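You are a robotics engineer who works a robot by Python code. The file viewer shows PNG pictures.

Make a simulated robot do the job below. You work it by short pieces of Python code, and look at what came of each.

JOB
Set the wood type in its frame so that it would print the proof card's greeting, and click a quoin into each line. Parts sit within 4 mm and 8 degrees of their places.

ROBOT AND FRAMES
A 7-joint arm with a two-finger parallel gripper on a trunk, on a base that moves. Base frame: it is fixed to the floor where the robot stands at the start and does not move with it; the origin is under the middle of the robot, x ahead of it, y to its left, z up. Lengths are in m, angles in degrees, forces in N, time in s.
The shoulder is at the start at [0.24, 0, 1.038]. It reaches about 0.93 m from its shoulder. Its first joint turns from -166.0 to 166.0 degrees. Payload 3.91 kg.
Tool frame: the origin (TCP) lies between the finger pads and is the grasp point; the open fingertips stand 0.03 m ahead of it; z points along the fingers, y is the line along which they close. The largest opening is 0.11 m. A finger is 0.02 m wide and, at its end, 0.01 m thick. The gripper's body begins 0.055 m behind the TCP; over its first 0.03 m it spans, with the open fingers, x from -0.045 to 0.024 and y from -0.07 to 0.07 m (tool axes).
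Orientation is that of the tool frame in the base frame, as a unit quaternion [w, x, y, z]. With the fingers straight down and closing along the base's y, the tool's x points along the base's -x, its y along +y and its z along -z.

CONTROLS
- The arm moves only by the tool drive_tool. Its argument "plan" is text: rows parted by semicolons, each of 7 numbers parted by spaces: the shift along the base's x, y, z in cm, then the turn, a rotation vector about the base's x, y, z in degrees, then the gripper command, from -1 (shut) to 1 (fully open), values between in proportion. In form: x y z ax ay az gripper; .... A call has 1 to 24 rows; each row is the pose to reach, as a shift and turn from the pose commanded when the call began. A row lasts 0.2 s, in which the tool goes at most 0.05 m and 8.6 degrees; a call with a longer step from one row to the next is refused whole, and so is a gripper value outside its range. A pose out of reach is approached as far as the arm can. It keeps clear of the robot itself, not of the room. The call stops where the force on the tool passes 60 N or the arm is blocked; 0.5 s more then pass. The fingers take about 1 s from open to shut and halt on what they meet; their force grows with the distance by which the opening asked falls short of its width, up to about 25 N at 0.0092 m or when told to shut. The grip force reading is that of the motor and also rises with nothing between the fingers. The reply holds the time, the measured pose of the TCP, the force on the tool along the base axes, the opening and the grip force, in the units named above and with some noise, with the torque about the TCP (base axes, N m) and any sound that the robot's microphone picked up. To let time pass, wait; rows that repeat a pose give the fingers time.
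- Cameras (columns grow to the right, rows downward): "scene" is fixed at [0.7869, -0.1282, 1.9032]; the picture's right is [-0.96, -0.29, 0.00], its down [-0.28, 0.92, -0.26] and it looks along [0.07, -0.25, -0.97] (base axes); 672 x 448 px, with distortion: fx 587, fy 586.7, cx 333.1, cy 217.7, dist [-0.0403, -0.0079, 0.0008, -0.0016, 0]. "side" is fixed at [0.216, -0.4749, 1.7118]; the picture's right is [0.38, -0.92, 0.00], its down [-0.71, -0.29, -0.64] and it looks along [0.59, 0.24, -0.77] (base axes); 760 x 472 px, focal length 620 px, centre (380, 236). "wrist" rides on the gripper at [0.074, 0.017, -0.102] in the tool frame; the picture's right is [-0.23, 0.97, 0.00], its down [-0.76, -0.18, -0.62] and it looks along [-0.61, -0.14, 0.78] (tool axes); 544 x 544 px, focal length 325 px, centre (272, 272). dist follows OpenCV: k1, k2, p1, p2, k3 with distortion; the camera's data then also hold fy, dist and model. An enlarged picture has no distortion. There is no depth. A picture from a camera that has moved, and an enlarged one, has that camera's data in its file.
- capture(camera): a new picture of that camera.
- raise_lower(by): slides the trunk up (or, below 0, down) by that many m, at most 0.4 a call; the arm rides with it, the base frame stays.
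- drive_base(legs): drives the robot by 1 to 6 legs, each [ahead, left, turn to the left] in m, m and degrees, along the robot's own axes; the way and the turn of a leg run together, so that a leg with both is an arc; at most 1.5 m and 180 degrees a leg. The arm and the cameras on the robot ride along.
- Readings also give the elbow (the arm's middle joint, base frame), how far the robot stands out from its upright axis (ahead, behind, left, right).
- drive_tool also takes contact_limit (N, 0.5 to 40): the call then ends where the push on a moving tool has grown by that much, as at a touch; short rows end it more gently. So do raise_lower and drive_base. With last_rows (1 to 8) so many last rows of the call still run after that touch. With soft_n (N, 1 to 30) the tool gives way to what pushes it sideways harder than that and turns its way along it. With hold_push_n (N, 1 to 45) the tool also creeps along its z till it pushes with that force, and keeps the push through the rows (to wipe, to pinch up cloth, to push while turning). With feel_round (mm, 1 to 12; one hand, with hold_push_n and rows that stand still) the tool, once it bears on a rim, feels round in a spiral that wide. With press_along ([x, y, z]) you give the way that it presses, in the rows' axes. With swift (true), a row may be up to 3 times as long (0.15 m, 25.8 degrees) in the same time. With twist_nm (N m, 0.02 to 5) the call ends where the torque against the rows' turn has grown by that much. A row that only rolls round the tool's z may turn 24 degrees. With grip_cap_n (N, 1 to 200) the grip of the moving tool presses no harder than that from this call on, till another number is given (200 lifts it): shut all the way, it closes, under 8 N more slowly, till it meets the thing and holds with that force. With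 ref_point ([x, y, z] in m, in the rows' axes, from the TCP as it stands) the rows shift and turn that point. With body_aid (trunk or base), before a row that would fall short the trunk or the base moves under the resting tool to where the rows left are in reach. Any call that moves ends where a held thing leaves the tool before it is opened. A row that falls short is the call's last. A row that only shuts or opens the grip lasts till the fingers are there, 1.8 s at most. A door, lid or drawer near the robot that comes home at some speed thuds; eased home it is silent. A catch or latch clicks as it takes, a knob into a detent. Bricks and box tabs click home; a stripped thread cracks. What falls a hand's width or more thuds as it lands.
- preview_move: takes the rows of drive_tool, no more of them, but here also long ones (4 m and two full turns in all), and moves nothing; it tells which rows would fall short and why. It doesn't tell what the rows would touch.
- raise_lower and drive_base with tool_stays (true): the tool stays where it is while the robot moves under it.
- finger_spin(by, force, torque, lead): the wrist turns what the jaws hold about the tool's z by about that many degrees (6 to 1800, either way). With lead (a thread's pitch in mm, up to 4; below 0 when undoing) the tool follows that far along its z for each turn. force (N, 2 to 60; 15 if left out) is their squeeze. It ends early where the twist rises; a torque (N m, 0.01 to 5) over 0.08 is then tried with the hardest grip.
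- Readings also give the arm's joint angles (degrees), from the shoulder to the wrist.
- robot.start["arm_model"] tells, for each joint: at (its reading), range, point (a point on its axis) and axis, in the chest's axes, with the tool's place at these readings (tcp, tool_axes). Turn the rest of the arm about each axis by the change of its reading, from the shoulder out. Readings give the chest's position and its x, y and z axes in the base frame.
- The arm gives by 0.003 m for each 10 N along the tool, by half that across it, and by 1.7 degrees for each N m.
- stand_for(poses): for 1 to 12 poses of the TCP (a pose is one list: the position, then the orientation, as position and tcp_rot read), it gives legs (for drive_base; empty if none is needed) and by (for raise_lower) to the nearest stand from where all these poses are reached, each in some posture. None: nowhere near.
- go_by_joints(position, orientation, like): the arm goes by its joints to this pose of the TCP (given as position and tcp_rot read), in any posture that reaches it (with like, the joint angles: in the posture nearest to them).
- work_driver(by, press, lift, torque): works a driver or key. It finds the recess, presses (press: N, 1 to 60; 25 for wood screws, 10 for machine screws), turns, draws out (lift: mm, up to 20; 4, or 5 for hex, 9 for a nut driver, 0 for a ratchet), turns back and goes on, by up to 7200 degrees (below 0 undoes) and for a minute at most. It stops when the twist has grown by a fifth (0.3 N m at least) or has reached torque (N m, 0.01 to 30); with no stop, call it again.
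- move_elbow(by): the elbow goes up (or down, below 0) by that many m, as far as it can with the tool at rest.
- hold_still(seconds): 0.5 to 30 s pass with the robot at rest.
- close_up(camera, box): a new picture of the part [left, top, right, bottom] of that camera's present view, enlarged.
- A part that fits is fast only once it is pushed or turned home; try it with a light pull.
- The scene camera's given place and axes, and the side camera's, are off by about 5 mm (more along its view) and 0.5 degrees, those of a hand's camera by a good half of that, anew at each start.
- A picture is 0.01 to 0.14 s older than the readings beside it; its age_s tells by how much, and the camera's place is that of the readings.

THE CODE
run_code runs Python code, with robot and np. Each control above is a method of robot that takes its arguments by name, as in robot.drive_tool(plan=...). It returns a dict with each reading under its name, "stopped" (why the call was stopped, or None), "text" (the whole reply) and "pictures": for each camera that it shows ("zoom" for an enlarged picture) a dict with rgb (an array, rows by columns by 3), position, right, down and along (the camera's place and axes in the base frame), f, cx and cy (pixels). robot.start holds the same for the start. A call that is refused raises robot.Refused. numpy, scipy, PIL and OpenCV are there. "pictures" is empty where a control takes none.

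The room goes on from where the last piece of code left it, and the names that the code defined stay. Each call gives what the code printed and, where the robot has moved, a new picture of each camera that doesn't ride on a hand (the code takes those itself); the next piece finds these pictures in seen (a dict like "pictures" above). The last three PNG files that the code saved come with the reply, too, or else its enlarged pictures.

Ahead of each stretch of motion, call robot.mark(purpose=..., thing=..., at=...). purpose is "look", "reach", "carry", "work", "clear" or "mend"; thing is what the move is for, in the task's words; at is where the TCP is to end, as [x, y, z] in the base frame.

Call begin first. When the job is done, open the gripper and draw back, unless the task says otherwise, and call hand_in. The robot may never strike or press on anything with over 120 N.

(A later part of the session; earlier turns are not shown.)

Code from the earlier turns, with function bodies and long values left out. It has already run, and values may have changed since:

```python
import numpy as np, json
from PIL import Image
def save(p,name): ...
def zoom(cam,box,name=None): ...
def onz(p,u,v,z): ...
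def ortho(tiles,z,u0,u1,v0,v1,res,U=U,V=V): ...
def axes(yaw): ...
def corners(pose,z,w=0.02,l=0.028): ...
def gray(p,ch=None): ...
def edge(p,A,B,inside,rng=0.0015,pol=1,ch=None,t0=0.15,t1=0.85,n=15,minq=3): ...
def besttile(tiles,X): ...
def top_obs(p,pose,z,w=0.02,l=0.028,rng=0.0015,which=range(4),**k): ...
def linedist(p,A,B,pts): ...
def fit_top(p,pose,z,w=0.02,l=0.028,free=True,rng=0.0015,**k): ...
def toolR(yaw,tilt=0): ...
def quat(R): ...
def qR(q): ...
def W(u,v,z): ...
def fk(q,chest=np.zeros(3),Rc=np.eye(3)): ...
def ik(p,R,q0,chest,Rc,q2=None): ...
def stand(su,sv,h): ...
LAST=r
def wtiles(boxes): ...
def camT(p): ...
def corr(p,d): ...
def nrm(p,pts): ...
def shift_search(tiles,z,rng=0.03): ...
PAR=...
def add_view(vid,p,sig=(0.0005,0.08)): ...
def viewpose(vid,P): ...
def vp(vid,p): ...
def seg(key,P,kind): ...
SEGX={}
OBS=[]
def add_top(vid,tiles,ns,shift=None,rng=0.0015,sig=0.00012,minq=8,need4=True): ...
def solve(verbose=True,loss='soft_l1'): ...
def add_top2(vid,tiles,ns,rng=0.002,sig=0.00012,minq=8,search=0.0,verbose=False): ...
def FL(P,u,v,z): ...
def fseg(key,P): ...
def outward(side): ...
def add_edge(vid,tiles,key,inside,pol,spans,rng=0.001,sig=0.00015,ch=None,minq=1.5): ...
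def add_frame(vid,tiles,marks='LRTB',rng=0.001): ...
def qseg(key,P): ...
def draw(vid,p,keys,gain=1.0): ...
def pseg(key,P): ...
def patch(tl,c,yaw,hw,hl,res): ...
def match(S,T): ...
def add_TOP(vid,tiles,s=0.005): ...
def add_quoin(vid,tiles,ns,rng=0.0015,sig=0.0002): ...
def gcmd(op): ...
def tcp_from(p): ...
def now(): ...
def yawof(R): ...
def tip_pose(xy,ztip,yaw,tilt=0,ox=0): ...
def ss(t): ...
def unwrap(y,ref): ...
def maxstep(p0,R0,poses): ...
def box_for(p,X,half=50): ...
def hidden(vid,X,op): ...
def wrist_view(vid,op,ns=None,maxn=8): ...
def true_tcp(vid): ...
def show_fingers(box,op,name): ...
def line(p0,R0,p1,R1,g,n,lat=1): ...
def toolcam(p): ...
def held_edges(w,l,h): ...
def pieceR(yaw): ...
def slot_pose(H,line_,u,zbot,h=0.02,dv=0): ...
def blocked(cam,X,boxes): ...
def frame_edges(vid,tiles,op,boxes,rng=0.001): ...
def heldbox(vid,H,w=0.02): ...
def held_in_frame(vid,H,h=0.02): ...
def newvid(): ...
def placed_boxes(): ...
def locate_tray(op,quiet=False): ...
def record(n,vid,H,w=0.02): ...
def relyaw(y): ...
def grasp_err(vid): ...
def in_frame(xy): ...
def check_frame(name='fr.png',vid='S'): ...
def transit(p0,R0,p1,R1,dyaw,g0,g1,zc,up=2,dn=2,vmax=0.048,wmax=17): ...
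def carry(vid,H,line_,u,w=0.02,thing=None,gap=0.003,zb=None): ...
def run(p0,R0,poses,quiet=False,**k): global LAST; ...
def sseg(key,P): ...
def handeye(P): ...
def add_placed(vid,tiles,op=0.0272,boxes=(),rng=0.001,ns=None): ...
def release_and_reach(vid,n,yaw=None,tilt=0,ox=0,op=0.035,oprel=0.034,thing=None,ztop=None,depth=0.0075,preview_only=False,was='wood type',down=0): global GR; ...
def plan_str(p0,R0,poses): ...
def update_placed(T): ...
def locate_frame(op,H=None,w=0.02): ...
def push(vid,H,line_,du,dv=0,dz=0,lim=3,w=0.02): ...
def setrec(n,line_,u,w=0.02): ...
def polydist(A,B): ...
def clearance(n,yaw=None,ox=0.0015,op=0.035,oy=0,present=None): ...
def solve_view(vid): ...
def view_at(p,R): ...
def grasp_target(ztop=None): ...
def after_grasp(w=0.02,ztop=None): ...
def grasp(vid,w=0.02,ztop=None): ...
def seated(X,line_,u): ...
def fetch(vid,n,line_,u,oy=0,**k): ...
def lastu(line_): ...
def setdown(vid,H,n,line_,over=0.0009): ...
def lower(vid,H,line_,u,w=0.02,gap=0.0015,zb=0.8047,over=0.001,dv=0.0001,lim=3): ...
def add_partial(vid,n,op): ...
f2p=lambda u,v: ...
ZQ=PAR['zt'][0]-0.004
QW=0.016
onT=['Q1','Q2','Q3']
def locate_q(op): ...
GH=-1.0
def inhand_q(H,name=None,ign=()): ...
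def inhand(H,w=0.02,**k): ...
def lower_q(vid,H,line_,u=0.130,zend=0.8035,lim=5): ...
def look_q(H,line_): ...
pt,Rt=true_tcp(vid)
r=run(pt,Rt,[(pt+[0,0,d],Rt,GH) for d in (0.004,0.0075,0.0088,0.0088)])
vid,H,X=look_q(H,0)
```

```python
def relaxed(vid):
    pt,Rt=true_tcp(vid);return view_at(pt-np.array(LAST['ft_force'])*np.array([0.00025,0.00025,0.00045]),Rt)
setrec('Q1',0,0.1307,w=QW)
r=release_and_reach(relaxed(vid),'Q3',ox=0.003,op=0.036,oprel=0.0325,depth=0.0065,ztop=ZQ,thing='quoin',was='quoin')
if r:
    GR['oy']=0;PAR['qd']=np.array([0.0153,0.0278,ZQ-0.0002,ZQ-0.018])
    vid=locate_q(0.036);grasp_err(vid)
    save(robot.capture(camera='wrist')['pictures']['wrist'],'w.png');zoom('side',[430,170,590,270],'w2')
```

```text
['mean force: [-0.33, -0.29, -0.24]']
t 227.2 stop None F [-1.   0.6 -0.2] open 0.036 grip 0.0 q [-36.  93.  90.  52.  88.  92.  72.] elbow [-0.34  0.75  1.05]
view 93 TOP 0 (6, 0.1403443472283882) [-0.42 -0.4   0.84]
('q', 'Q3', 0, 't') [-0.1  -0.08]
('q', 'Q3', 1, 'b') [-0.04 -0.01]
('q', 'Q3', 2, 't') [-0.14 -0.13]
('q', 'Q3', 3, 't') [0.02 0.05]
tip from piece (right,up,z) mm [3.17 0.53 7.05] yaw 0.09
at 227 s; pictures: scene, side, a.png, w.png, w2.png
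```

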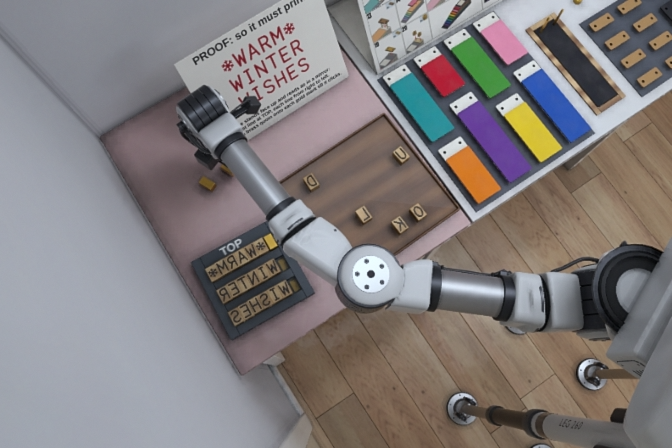

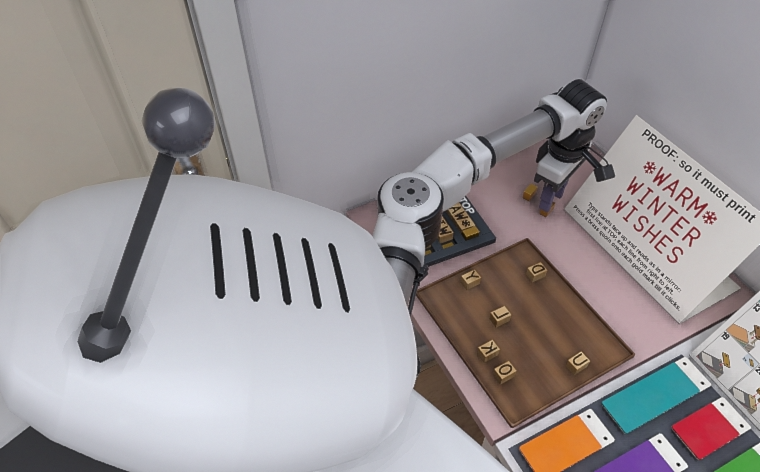

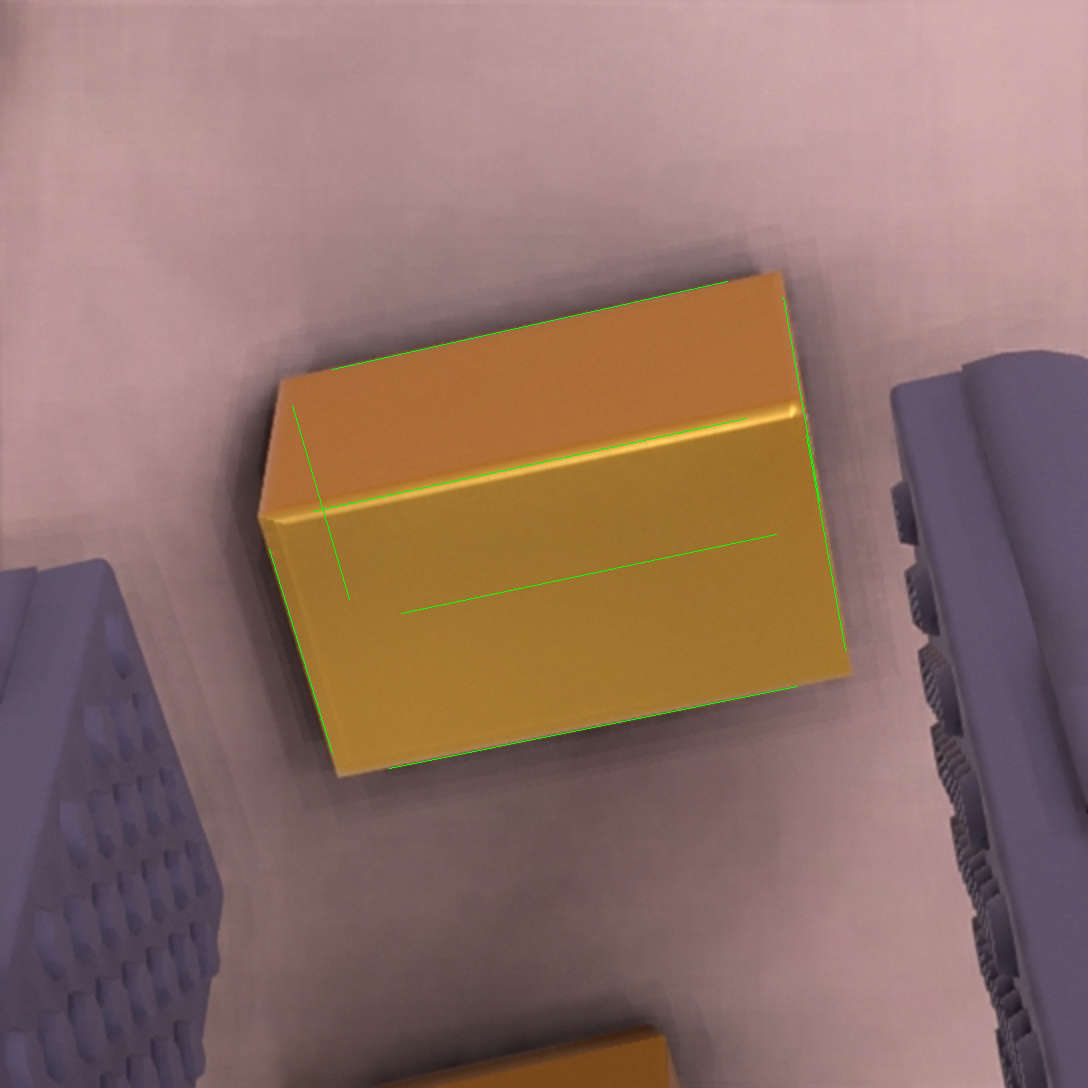

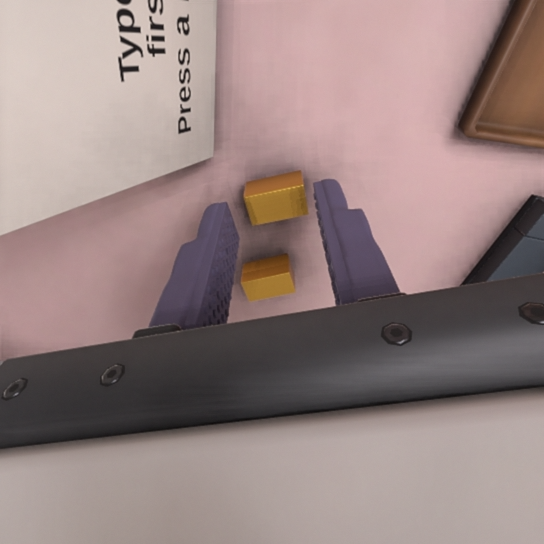

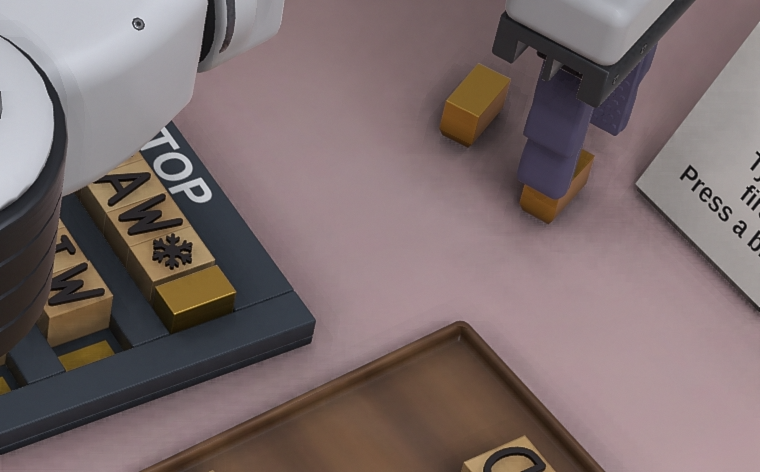

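```python
vid,H=grasp(vid,w=QW,ztop=ZQ)
if vid and 0.024<LAST['opening']<0.0285:
    onT.remove('Q3')
    vid,H=carry(vid,H,1,0.1304,w=QW,thing='quoin',gap=0.0,zb=PAR['fd'][7]+0.0165)
    zoom('wrist',[170,90,370,290],'w2')
```

```text
t 228.9 stop None F [-0.4  0.9  0.8] open 0.0269 grip 24.9 q [-36.  92.  91.  53.  88.  90.  72.] elbow [-0.34  0.75  1.04]
  grasp err [ 0.  0. -0.]
quoin in hand [-2.51 -0.15 22.77] dims [15.04 28.01 18.11] [('tr', 27), ('tl', 39), ('br', 44), ('v1', 31), ('v2', 44)] res 0.8
t 231.4 stop None F [-0.4  1.  -0.4] open 0.0266 grip 25.0 q [-75.  94.  86. 101.  86.  93.  88.] elbow [-0.4   0.52  1.05]
  view 95 TOP 0.23 14 0.31 [ 0.1  -0.98  1.  ] [ 0.16 -0.03 -0.04]
quoin in hand [-2.34 -0.12 22.51] dims [15.14 27.9  17.52] [('tr', 79), ('tl', 48), ('br', 10), ('v1', 33), ('v2', 39)] res 1.1
  hover: u 131.26 dv -0.19 zb 829.81 [ 0.08 -0.03 -0.09]
at 231 s; pictures: scene, side, h.png, w2.png
```

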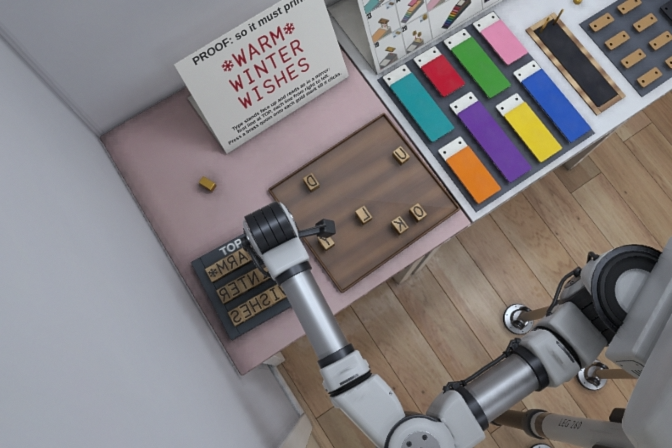

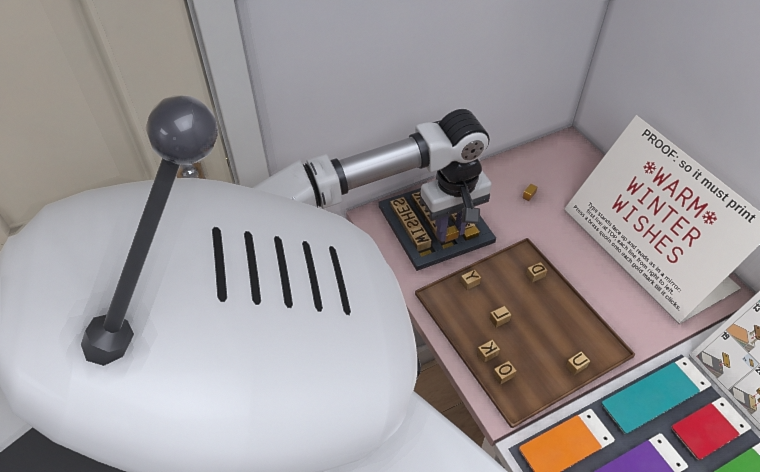

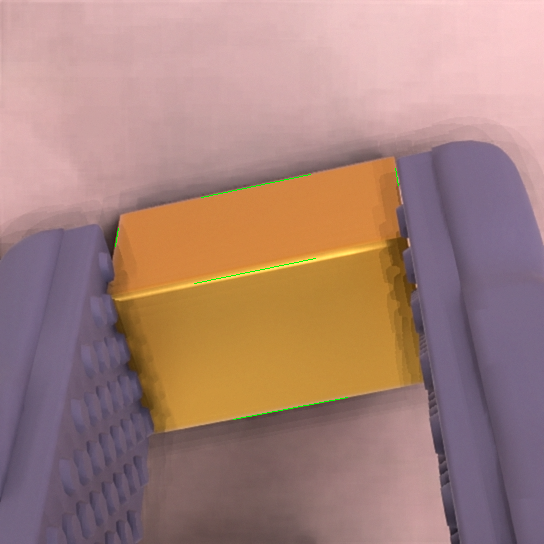

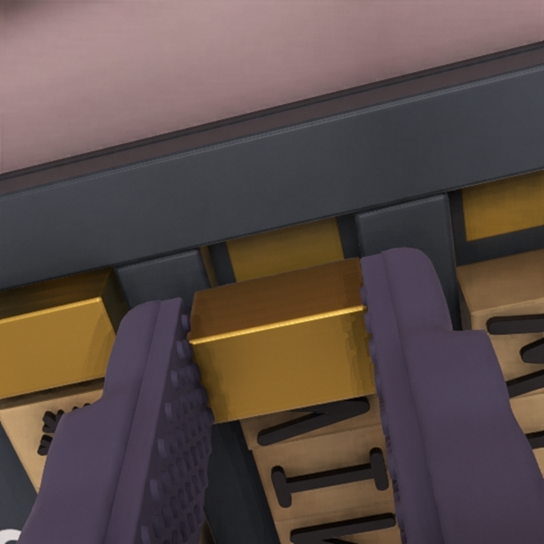

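```python
def click_in(vid,H,line_):
    v,H,X=lower_q(vid,H,line_,u=0.1304)
    if X[2]>0.809: print('CHECK: not in');return v,H,False
    pt,Rt=true_tcp(v);robot.mark(purpose='work',thing='quoin',at=[float(x) for x in pt-[0,0,0.002]])
    snap='snap' in LAST['text'];f0=LAST['ft_force'][2];D=float(np.clip((14.5-f0)*0.00058,0.003,0.0085))
    r=run(pt,Rt,[(pt-[0,0,D*s],Rt,GH) for s in (0.3,0.6,0.82,1)],contact_limit=18);snap|='snap' in r['text']
    v,H,X=look_q(H,line_)
    if not snap: print('CHECK: no snap');return v,H,False
    pt,Rt=true_tcp(v);D=(r['ft_force'][2]+4.5)*0.000476
    r=run(pt,Rt,[(pt+[0,0,D*s],Rt,GH) for s in (0.45,0.85,1)])
    v,H,X2=look_q(H,line_)
    return v,H,r['ft_force'][2]<-2.2 and X2[2]<0.807
vid,H,ok=click_in(vid,H,1);print(ok)
zoom('wrist',[170,110,370,310],'w1');zoom('side',[410,205,490,255],'w2')
```

```text
t 233.7 stop stopped in row 8: the force on the tool changed by as much as was asked; th F [ 1.6  0.3 -0.2] open 0.0266 grip 25.4 q [-75.  92.  88. 101.  88.  91.  88.] elbow [-0.4   0.52  1.04]
    ['heard: snap']
  view 96 TOP 0 11 0.36 [-0.34 -0.06  1.6 ] [ 0.1  -0.04 -0.  ]
quoin in hand [-1.93 -0.12 21.86] dims [15.1  28.02 18.48] [('tr', 116), ('tl', 44), ('v1', 10), ('v2', 12)] res 1.6
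  quoin: u 131.23 dv -0.09 zb 805.93 [ 0.28  0.06 -0.1 ]
t 234.8 stop None F [ 1.4  1.7 15.6] open 0.0269 grip 25.1 q [-75.  92.  88. 101.  88.  91.  88.] elbow [-0.4   0.52  1.04]
  view 97 TOP 0 11 0.33 [-0.84  0.52  0.82] [ 0.06 -0.06 -0.  ]
quoin in hand [-1.74 -0.1  21.51] dims [15.05 27.97 18.48] [('tr', 119), ('tl', 46), ('v1', 10), ('v2', 13)] res 1.5
  quoin: u 131.42 dv -0.12 zb 806.29 [ 0.37  0.06 -0.1 ]
t 235.6 stop None F [ 5.   0.3 -4.7] open 0.0269 grip 24.9 q [-75.  92.  88. 101.  88.  91.  88.] elbow [-0.4   0.52  1.04]
  view 98 TOP 0 11 0.33 [ 0.6  -0.15 -0.04] [ 0.1   0.   -0.05]
quoin in hand [-1.67 -0.07 21.38] dims [15.03 27.93 18.48] [('tr', 116), ('tl', 44), ('v1', 10), ('v2', 12)] res 1.5
  quoin: u 131.49 dv -0.10 zb 806.40 [ 0.25 -0.04 -0.09]
True
at 236 s; pictures: scene, side, a.png, w1.png, w2.png
```

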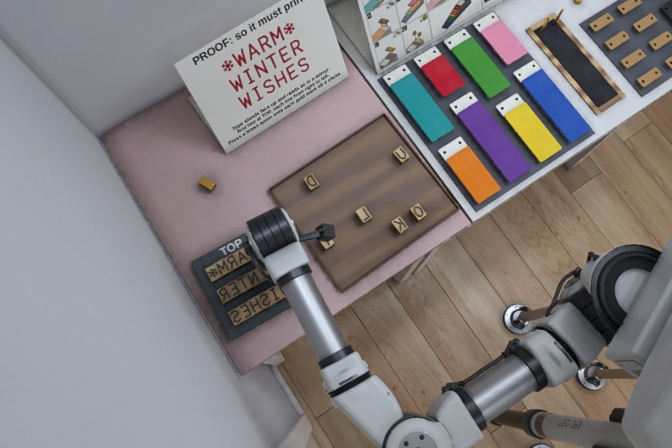

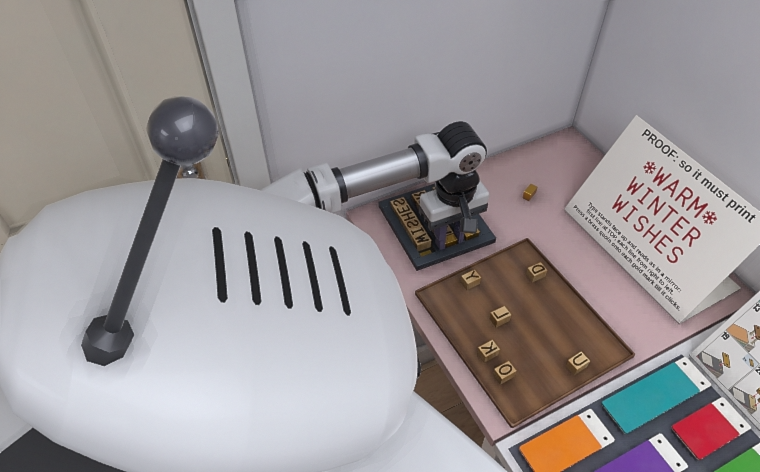

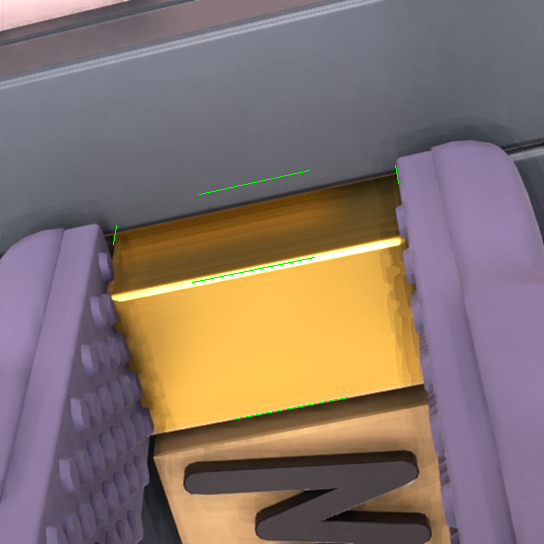

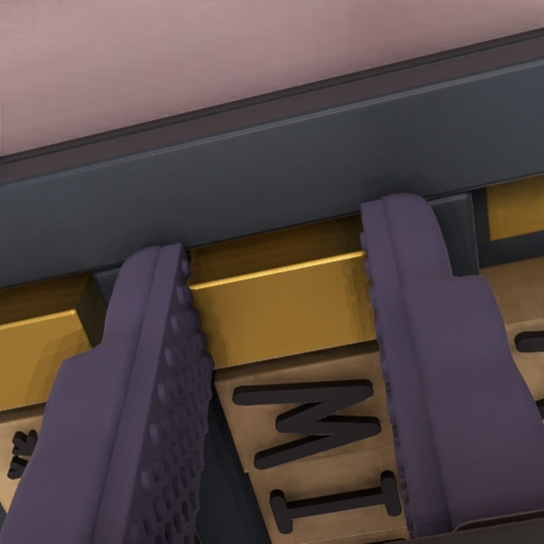

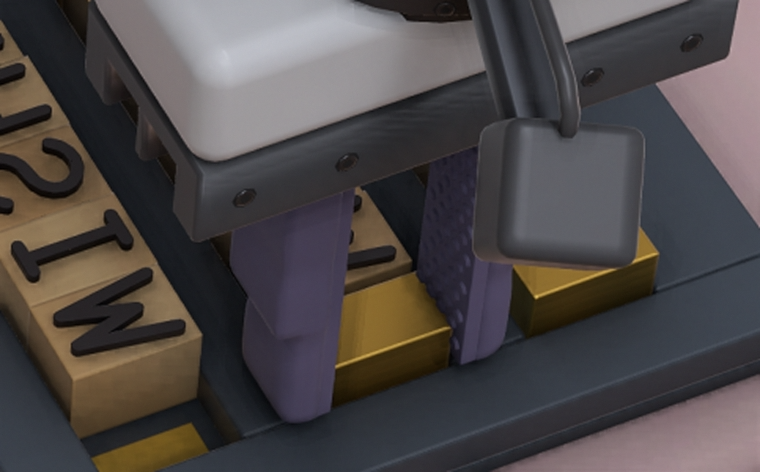

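```python
setrec('Q3',1,0.1307,w=QW)
r=release_and_reach(relaxed(vid),'Q2',ox=0.003,op=0.036,oprel=0.0325,depth=0.0065,ztop=ZQ,thing='quoin',was='quoin')
if r:
    GR['oy']=0
    vid=locate_q(0.036);grasp_err(vid)
    if sum(o[0]==vid for o in OBS)>=4:
        vid,H=grasp(vid,w=QW,ztop=ZQ)
        if vid and 0.024<LAST['opening']<0.0285:
            onT.remove('Q2')
            vid,H=carry(vid,H,2,0.1304,w=QW,thing='quoin',gap=0.0,zb=PAR['fd'][7]+0.0165)
    zoom('wrist',[170,90,370,290],'w2')
```

```text
['mean force: [-0.29, -0.28, -0.29]']
t 239.1 stop None F [ 0.3 -1.1  1.2] open 0.0359 grip 0.0 q [-33.  94.  91.  38.  87.  93.  80.] elbow [-0.32  0.77  1.05]
view 100 TOP 0.5875645875930786 (4, 0.08548405253653796) [-0.76  0.69  0.4 ]
('q', 'Q2', 0, 't') [-0.05 -0.06]
('q', 'Q2', 1, 'b') [0.04 0.06]
('q', 'Q2', 2, 't') [-0.09 -0.07]
('q', 'Q2', 3, 't') [0.03 0.06]
tip from piece (right,up,z) mm [ 2.11 -0.31  8.19] yaw 0.3
t 241.0 stop None F [0.4 0.3 0.7] open 0.027 grip 25.2 q [-34.  92.  92.  40.  88.  90.  80.] elbow [-0.32  0.77  1.04]
  grasp err [ 0.  0. -0.]
quoin in hand [-3.46 -0.21 21.87] dims [15.08 28.09 18.2 ] [('tr', 25), ('tl', 37), ('br', 41), ('v1', 31), ('v2', 35)] res 1.0
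t 244.0 stop None F [ 0.2 -0.6 -0.9] open 0.0268 grip 25.1 q [-82.  94.  86. 107.  85.  93.  89.] elbow [-0.39  0.48  1.06]
  view 102 TOP 0 5 0.26 [-0.71  0.41 -0.24] [-0.04 -0.12 -0.05]
quoin in hand [-3.12 -0.16 21.31] dims [15.14 27.93 17.63] [('tr', 83), ('tl', 47), ('br', 13), ('v1', 34), ('v2', 32)] res 0.5
  hover: u 133.52 dv -0.16 zb 828.17 [-0.06 -0.03 -0.  ]
at 244 s; pictures: scene, side, a.png, h.png, w2.png
```

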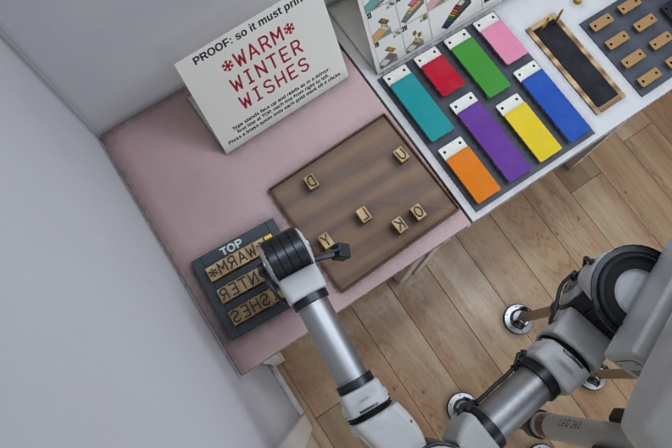

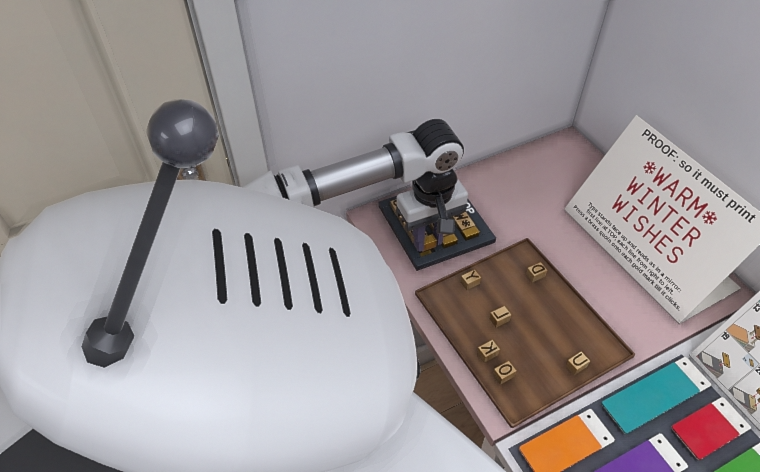

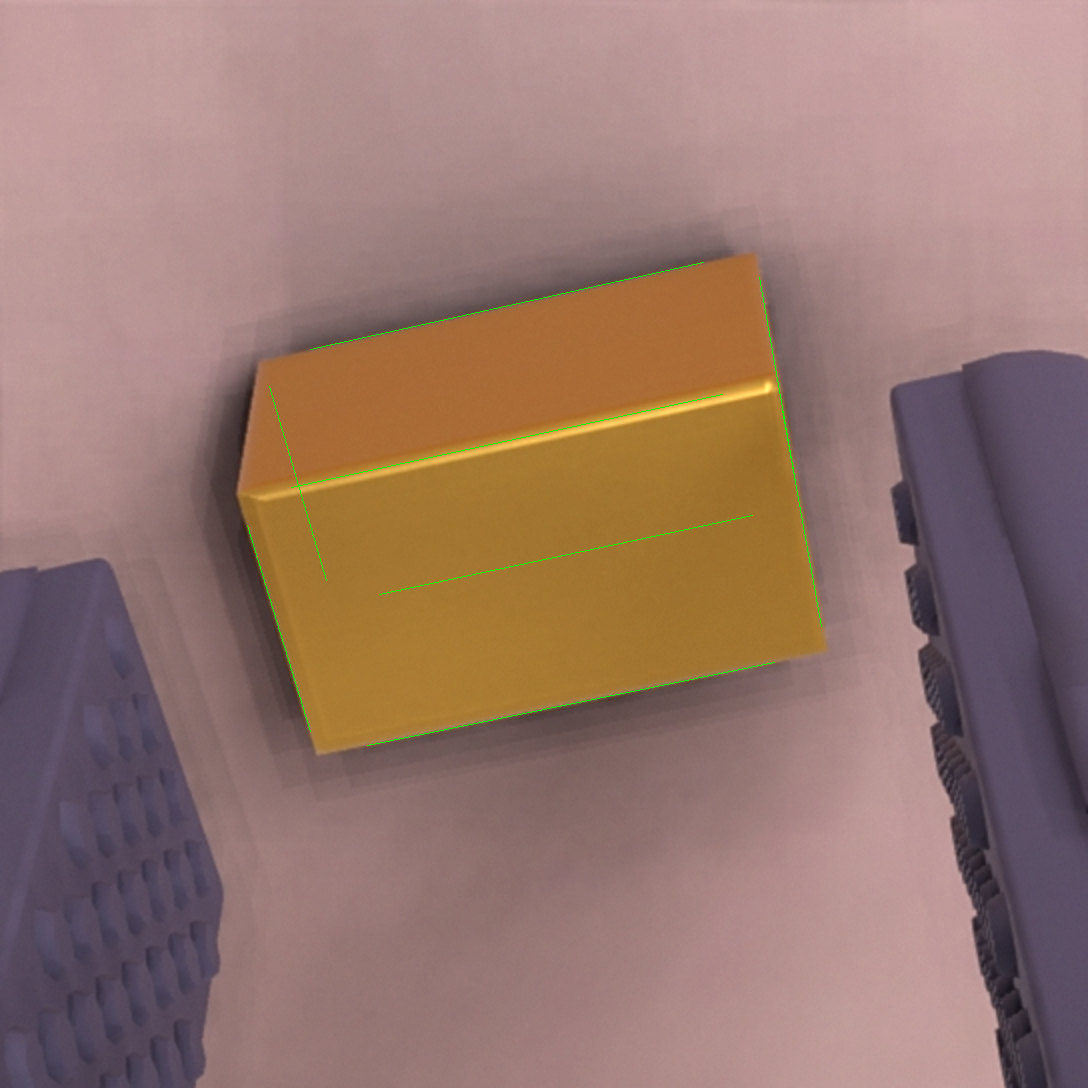

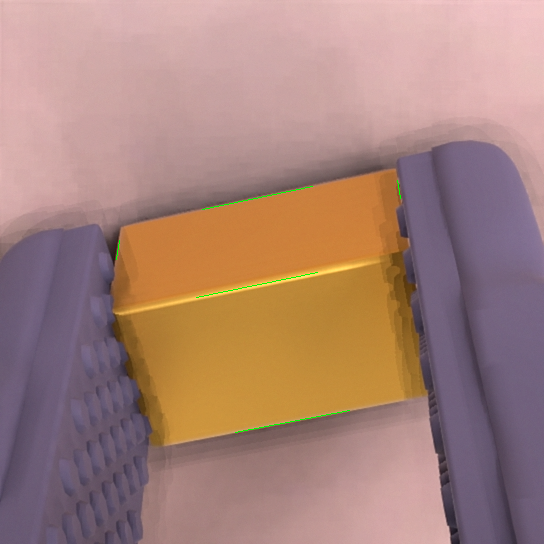

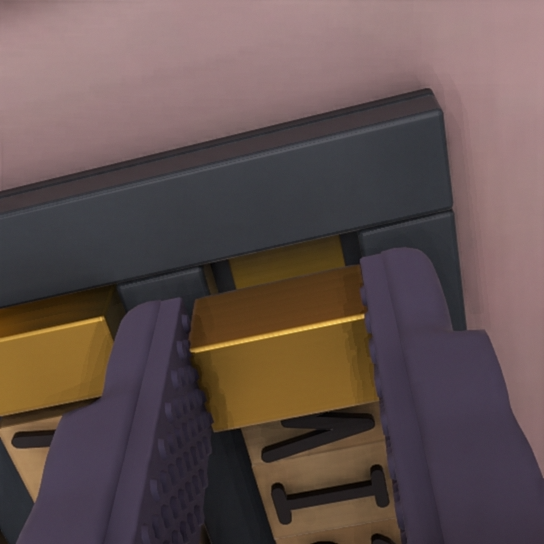

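```python
print([o[1] for o in OBS if o[0]==vid])
zw=zoom('wrist',[150,90,370,310])
def rseg(key,P):
    u=0.1392 if key[1]=='in' else P['fd'][4]-0.0004
    return FL(P,u,-0.078,P['fd'][7]-0.0003),FL(P,u,0.0877,P['fd'][7]-0.0003)
SEGX['rail']=rseg
draw(vid,zw,[('rail','in'),('rail','out'),('f','out','B')]+[('f','mark',s,2) for s in 'TB']+[('stop',n,i) for n in('sW2','sI1','sW3') for i in range(4)],1.6).save('a.png')
zd=zoom('side',[390,215,470,265]);p_,R_=true_tcp(vid);X=p_+R_@H[1]
PAR['ptmp']=np.r_[X[:2],PAR['fpose'][2]];qd=PAR['qd'].copy();PAR['qd']=np.array([0.0157,0.0278,X[2],X[2]-0.019])
draw('D',zd,[('q','tmp',i,t) for t in 'tb' for i in range(4)]+[('rail','in')],1.6).save('b.png');PAR['qd']=qd;del PAR['ptmp']
```

```text
[('f', 'out', 'T'), ('f', 'out', 'T'), ('stop', 'sX1', 0), ('stop', 'sX1', 2), ('stop', 'sI1', 0)]
at 244 s; pictures: a.png, b.png
```

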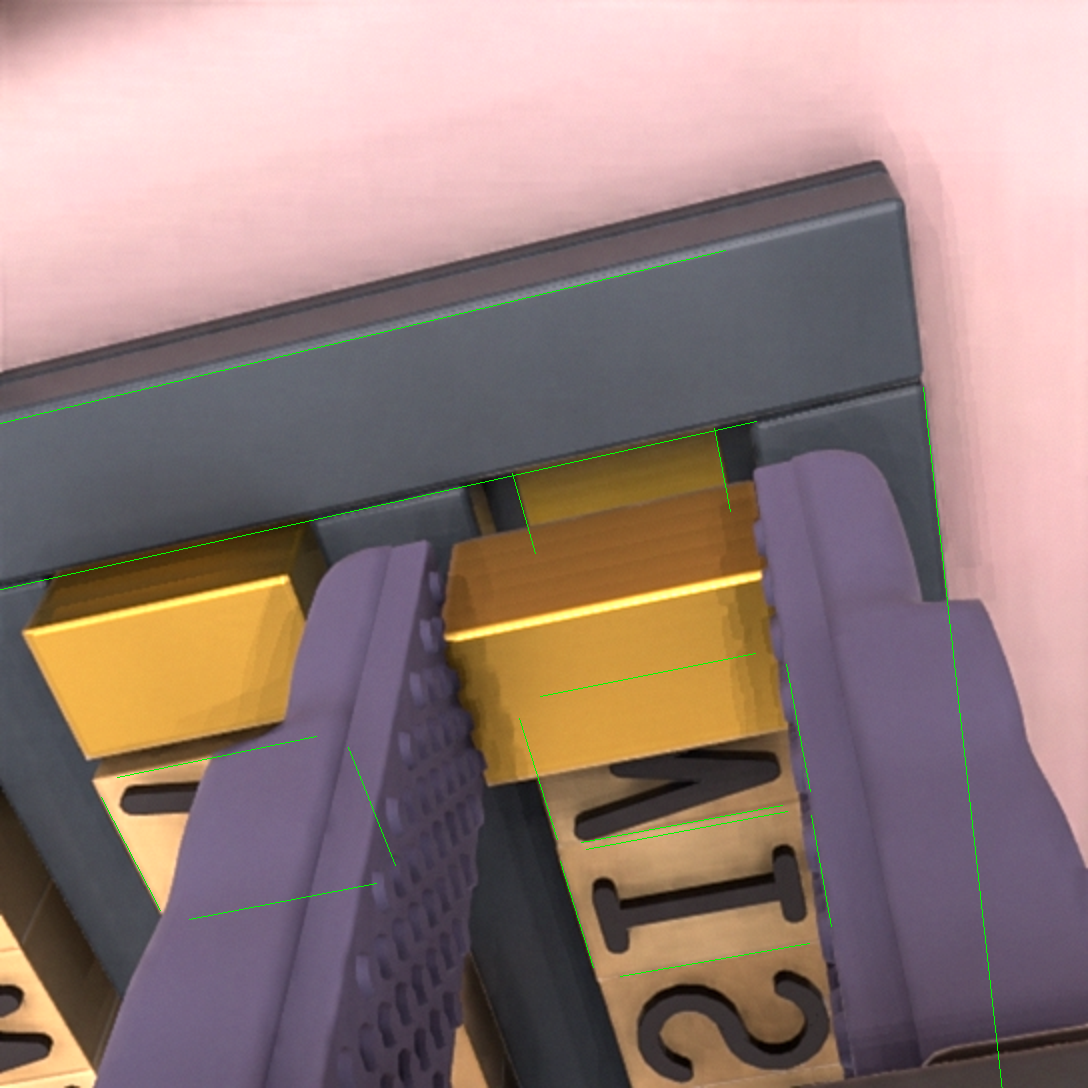

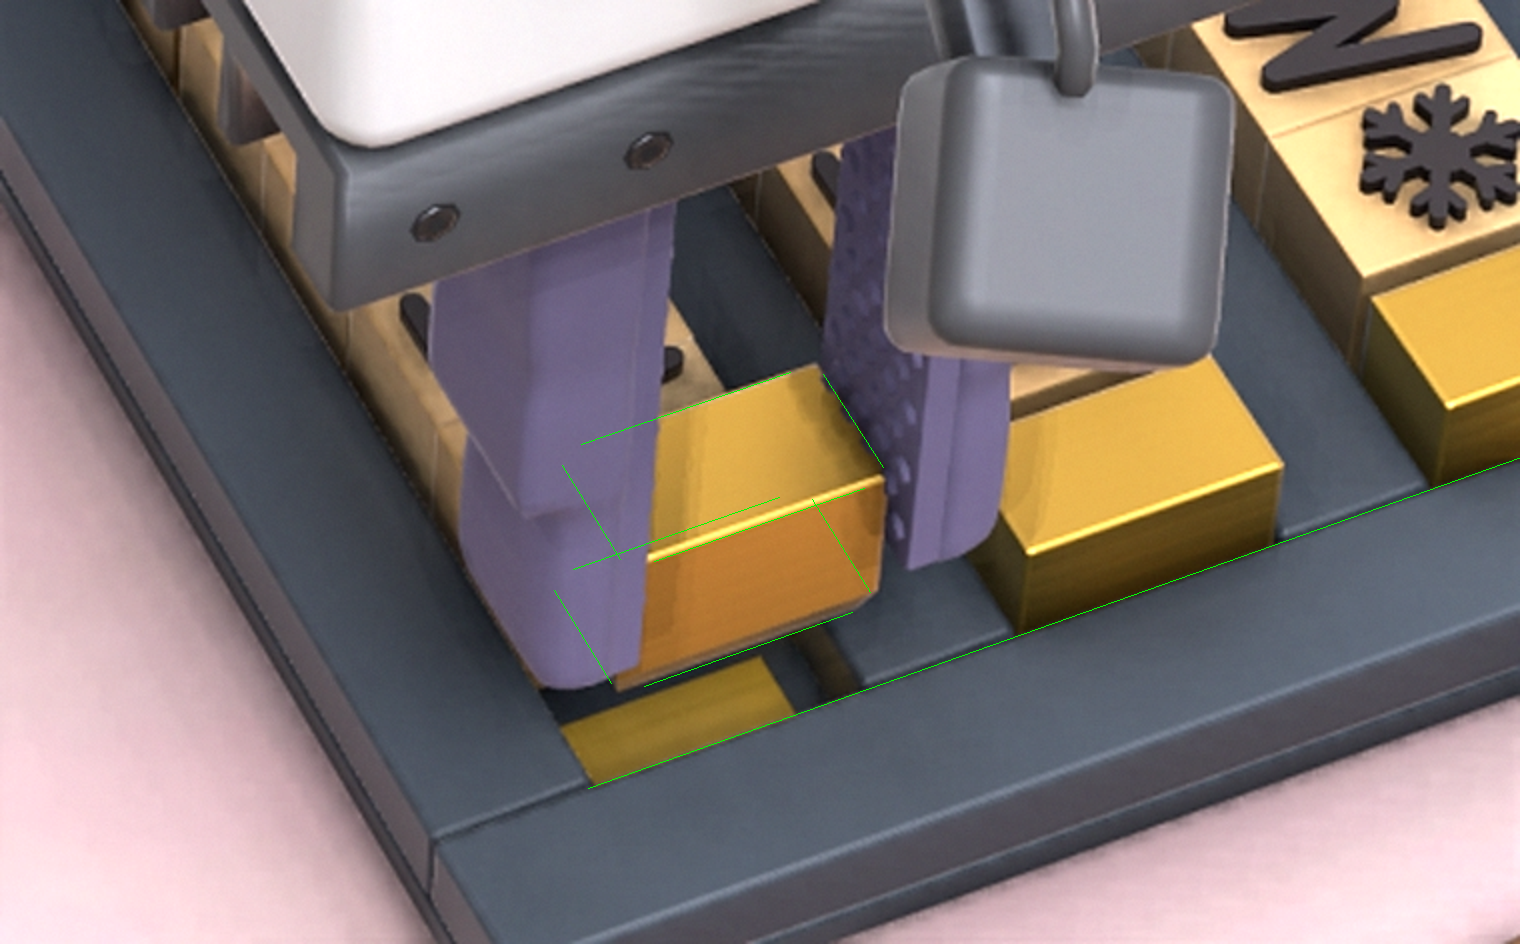

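```python
vid,H,X=lower_q(vid,H,2,u=0.1305)
if X[2]<0.809:
    pt,Rt=true_tcp(vid);robot.mark(purpose='work',thing='quoin',at=[float(x) for x in pt-[0,0,0.001]])
    snap='snap' in LAST['text'];r=LAST
    if not snap:
        D=float(np.clip((12-LAST['ft_force'][2])*0.00058,0.003,0.0075))
        r=run(pt,Rt,[(pt-[0,0,D*s],Rt,GH) for s in (0.3,0.6,0.82,1)],contact_limit=18);snap='snap' in r['text']
    if snap:
        D=(r['ft_force'][2]+4.5)*0.000476
        r=run(pt,Rt,[(pt+[0,0,D*s],Rt,GH) for s in (0.45,0.85,1)])
    vid,H,X=look_q(H,2);print('snap',snap)
zoom('wrist',[170,110,370,310],'w1');zoom('side',[390,215,470,265],'w2')
```

```text
t 246.1 stop None F [4.1 1.7 2.8] open 0.0268 grip 25.5 q [-82.  93.  88. 108.  87.  91.  89.] elbow [-0.39  0.48  1.04]
    ['heard: snap']
  view 103 TOP 0 3 0.22 [ 0.3   0.43 -0.68] [-0.04 -0.05 -0.07]
quoin in hand [-3.   -0.11 21.13] dims [15.12 27.86 18.5 ] [('tr', 122), ('tl', 44), ('v1', 11), ('v2', 17)] res 0.6
  quoin: u 130.47 dv -0.56 zb 806.43 [ 0.16  0.24 -0.04]
t 246.8 stop None F [ 6.1 -1.3 -3.4] open 0.0268 grip 25.0 q [-82.  93.  88. 108.  87.  91.  89.] elbow [-0.39  0.48  1.04]
  view 104 TOP 0 3 0.18 [ 0.12  0.31 -0.44] [-0.03 -0.05 -0.05]
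quoin in hand [-2.99 -0.08 21.11] dims [15.11 27.86 18.49] [('tr', 120), ('tl', 42), ('v1', 7), ('v2', 12)] res 1.3
  quoin: u 130.94 dv -0.49 zb 805.71 [ 0.1   0.19 -0.05]
snap True
at 247 s; pictures: scene, side, a.png, w1.png, w2.png
```

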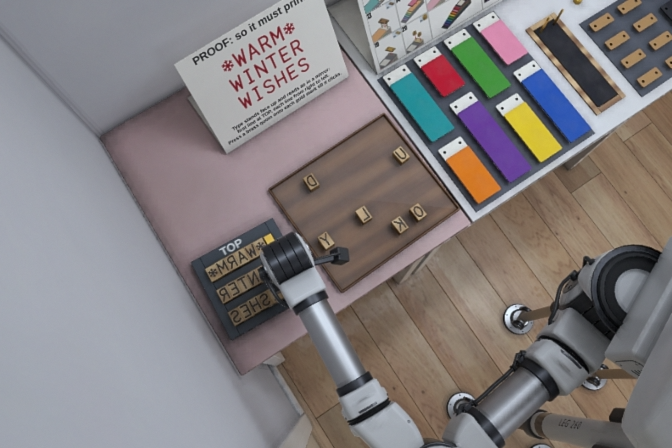

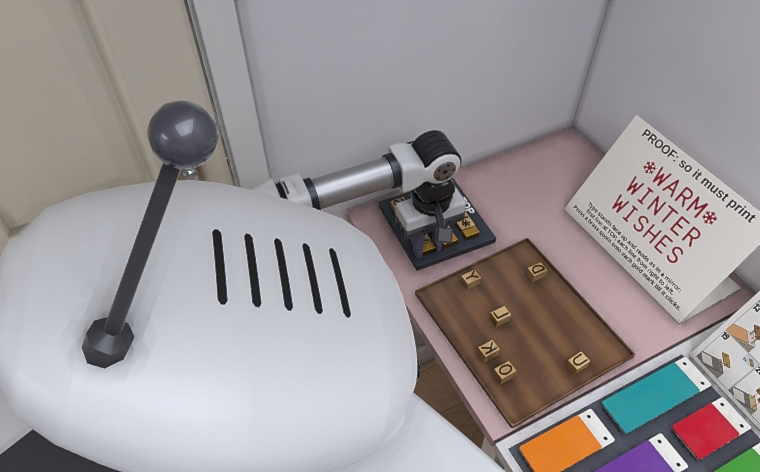

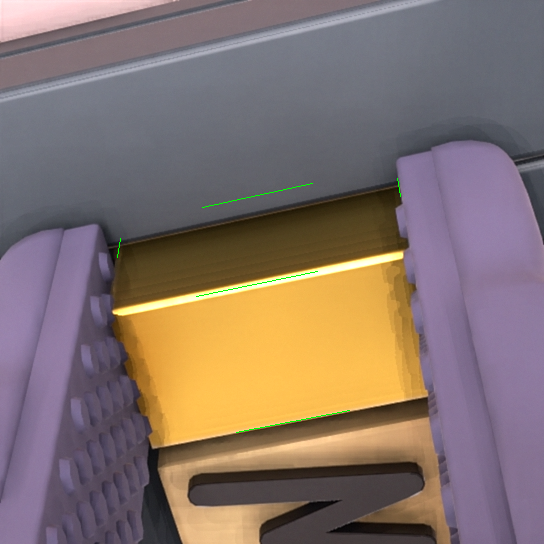

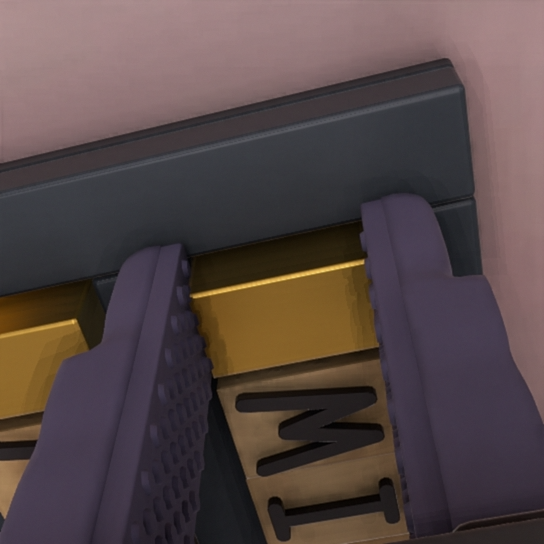

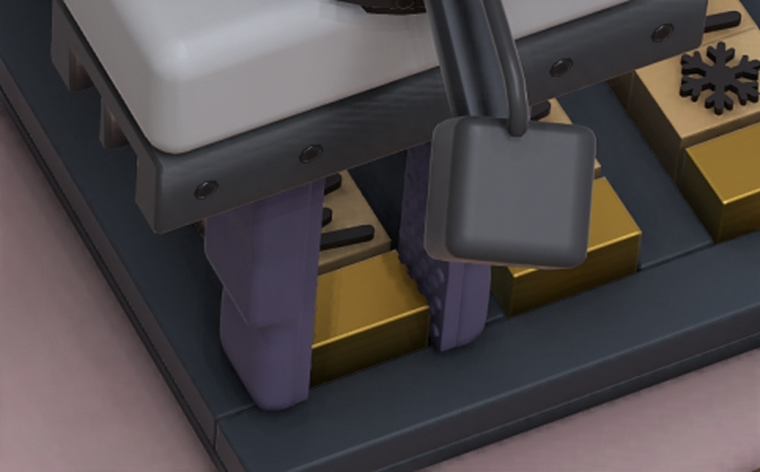

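```python
setrec('Q2',2,0.1307,w=QW)
pt,Rt=true_tcp(relaxed(vid));p1=W(-0.22,0.88,1.0);poses=[]
N=12
for i in range(1,N+1):
    p=pt+(p1-pt)*ss((i-2)/(N-2));p[2]=pt[2]+(p1[2]-pt[2])*ss(i/9);poses.append((p,Rt,gcmd(0.0325) if i<=3 else 1))
pv=robot.preview_move(plan=plan_str(pt,Rt,poses))['text'];print(pv)
if 'every row' in pv:
    robot.mark(purpose='clear',thing='quoin',at=[float(x) for x in p1])
    run(pt,Rt,[(pt,Rt,gcmd(0.0325))]);r=run(pt,Rt,poses)
    T=check_frame()
    Image.open('fr.png').transpose(Image.FLIP_LEFT_RIGHT).save('print.png')
    zoom('side',[370,170,505,275],'w2')
```

```text
every row is in reach
t 248.0 stop None F [0.2 0.8 0.2] open 0.0329 grip 0.0 q [-82.  93.  88. 108.  87.  91.  89.] elbow [-0.39  0.48  1.04]
    ['mean force: [0.37, 0.1, -0.1]', 'heard: pop']
t 250.8 stop None F [-0.3  0.1  0.9] open 0.1095 grip 0.0 q [-69. 108.  71. 121.  65.  96.  58.] elbow [-0.38  0.56  1.15]
TOP shift mm [-0.19  0.01] 0.99
X2 u10.0 v-0.2 a-0.1 (4,0.1) | M u29.9 v0.6 a-0.4 (3,0.0) | R2 u50.3 v0.6 a-0.2 (4,0.4) | A u70.3 v0.5 a-0.2 (4,0.3) | W1 u90.7 v0.5 a-0.2 (3,0.0) | X1 u110.4 v0.5 a-0.0 (4,0.3) | R1 u9.9 v-0.2 a-0.2 (4,0.1) | E1 u30.2 v0.6 a-0.4 (4,0.4) | T u50.2 v0.4 a-0.1 (4,0.4) | N u70.2 v-0.1 a0.1 (4,0.4) | I2 u90.3 v-0.2 a-0.1 (4,0.3) | W3 u110.4 v0.5 a0.0 (4,0.3) | S2 u9.8 v-0.3 a0.1 (4,0.1) | E2 u30.2 v-0.2 a-0.0 (4,0.3) | H u50.3 v0.5 a-0.1 (4,0.3) | S1 u70.3 v0.3 a-0.0 (4,0.4) | I1 u90.3 v0.4 a-0.0 (4,0.3) | W2 u110.4 v0.2 a-0.1 (4,0.3) |
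at 251 s; pictures: scene, side, fr.png, print.png, w2.png
```

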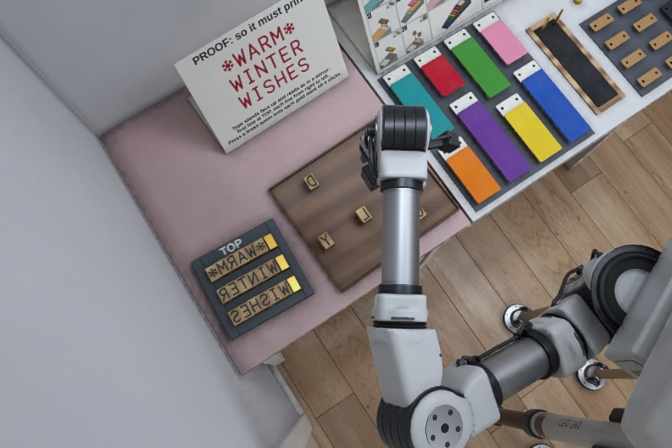

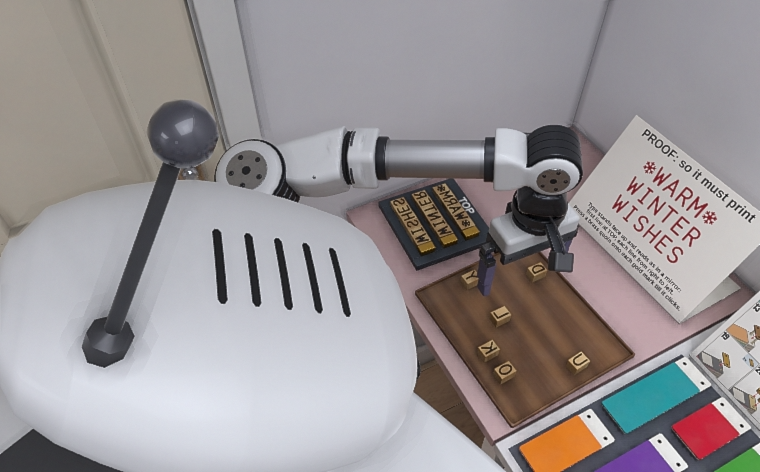

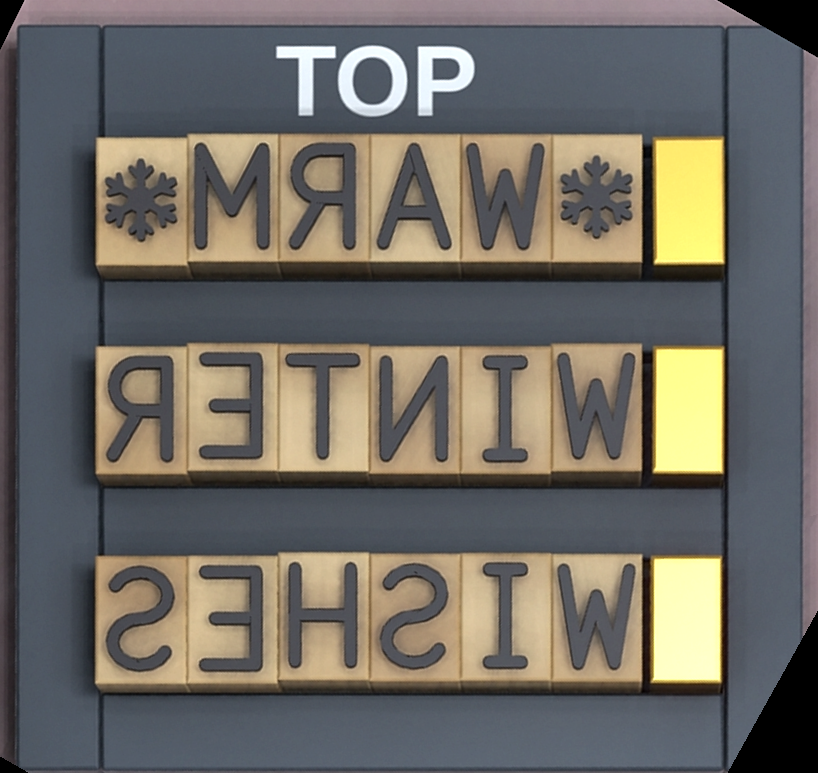

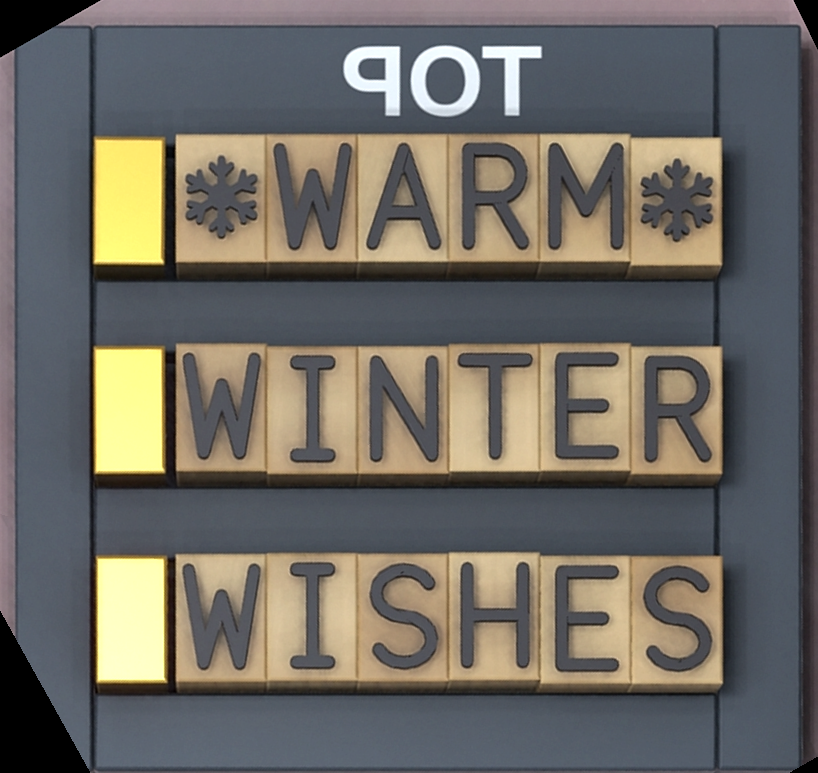

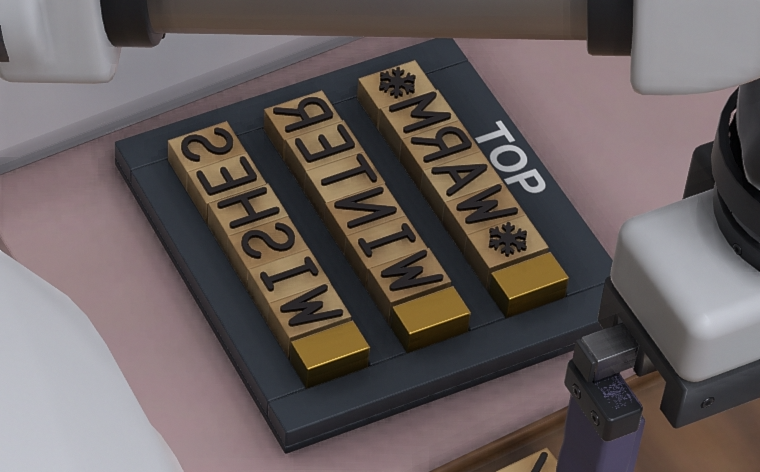

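```python
zs_=zoom('scene',[250,225,330,300],'a');zd_=zoom('side',[405,222,490,275],'b')
PAR['qd']=np.array([0.0156,0.0279,0.8240,0.8045])
for n in ('sQ1','sQ3','sQ2'):
    out=[]
    for v,p in (('S',zs_),('D',zd_)):
        pv=vp(v,p);P=PAR['p'+n];r_,u_=axes(P[2]);C=corners(P,0.8240,0.0156,0.0279);c=C.mean(0)
        for i in range(4):
            A,B=C[i],C[(i+1)%4];ins=c-(A+B)/2;ins/=np.linalg.norm(ins);e=edge(pv,A,B,ins,0.0012,1,ch=(0.5,0.5,-0.6),minq=4)
            if e:
                m=np.mean([onz(pv,*q,0.8240) for q in e[0]],0);out.append('%s%s %.2f'%(v,'TRBL'[i],(m-c)@(u_ if i%2==0 else r_)*1000))
    print(n,in_frame(PAR['p'+n])*1000,out)
```

```text
sQ1 [130.7     46.0458] ['ST 13.52', 'SR 7.48', 'SB -13.88', 'SL -7.57', 'DT 14.11', 'DR 7.52', 'DB -14.00', 'DL -8.18']
sQ3 [130.7  -0. ] ['ST 13.49', 'SR 7.37', 'SB -13.86', 'SL -7.55', 'DT 14.09', 'DR 7.44', 'DB -14.02', 'DL -8.24']
sQ2 [130.7    -46.0458] ['ST 13.42', 'SR 6.90', 'SB -13.97', 'SL -7.94', 'DT 13.96', 'DR 7.13', 'DB -14.16', 'DL -8.55']
at 251 s; pictures: a.png, b.png
```

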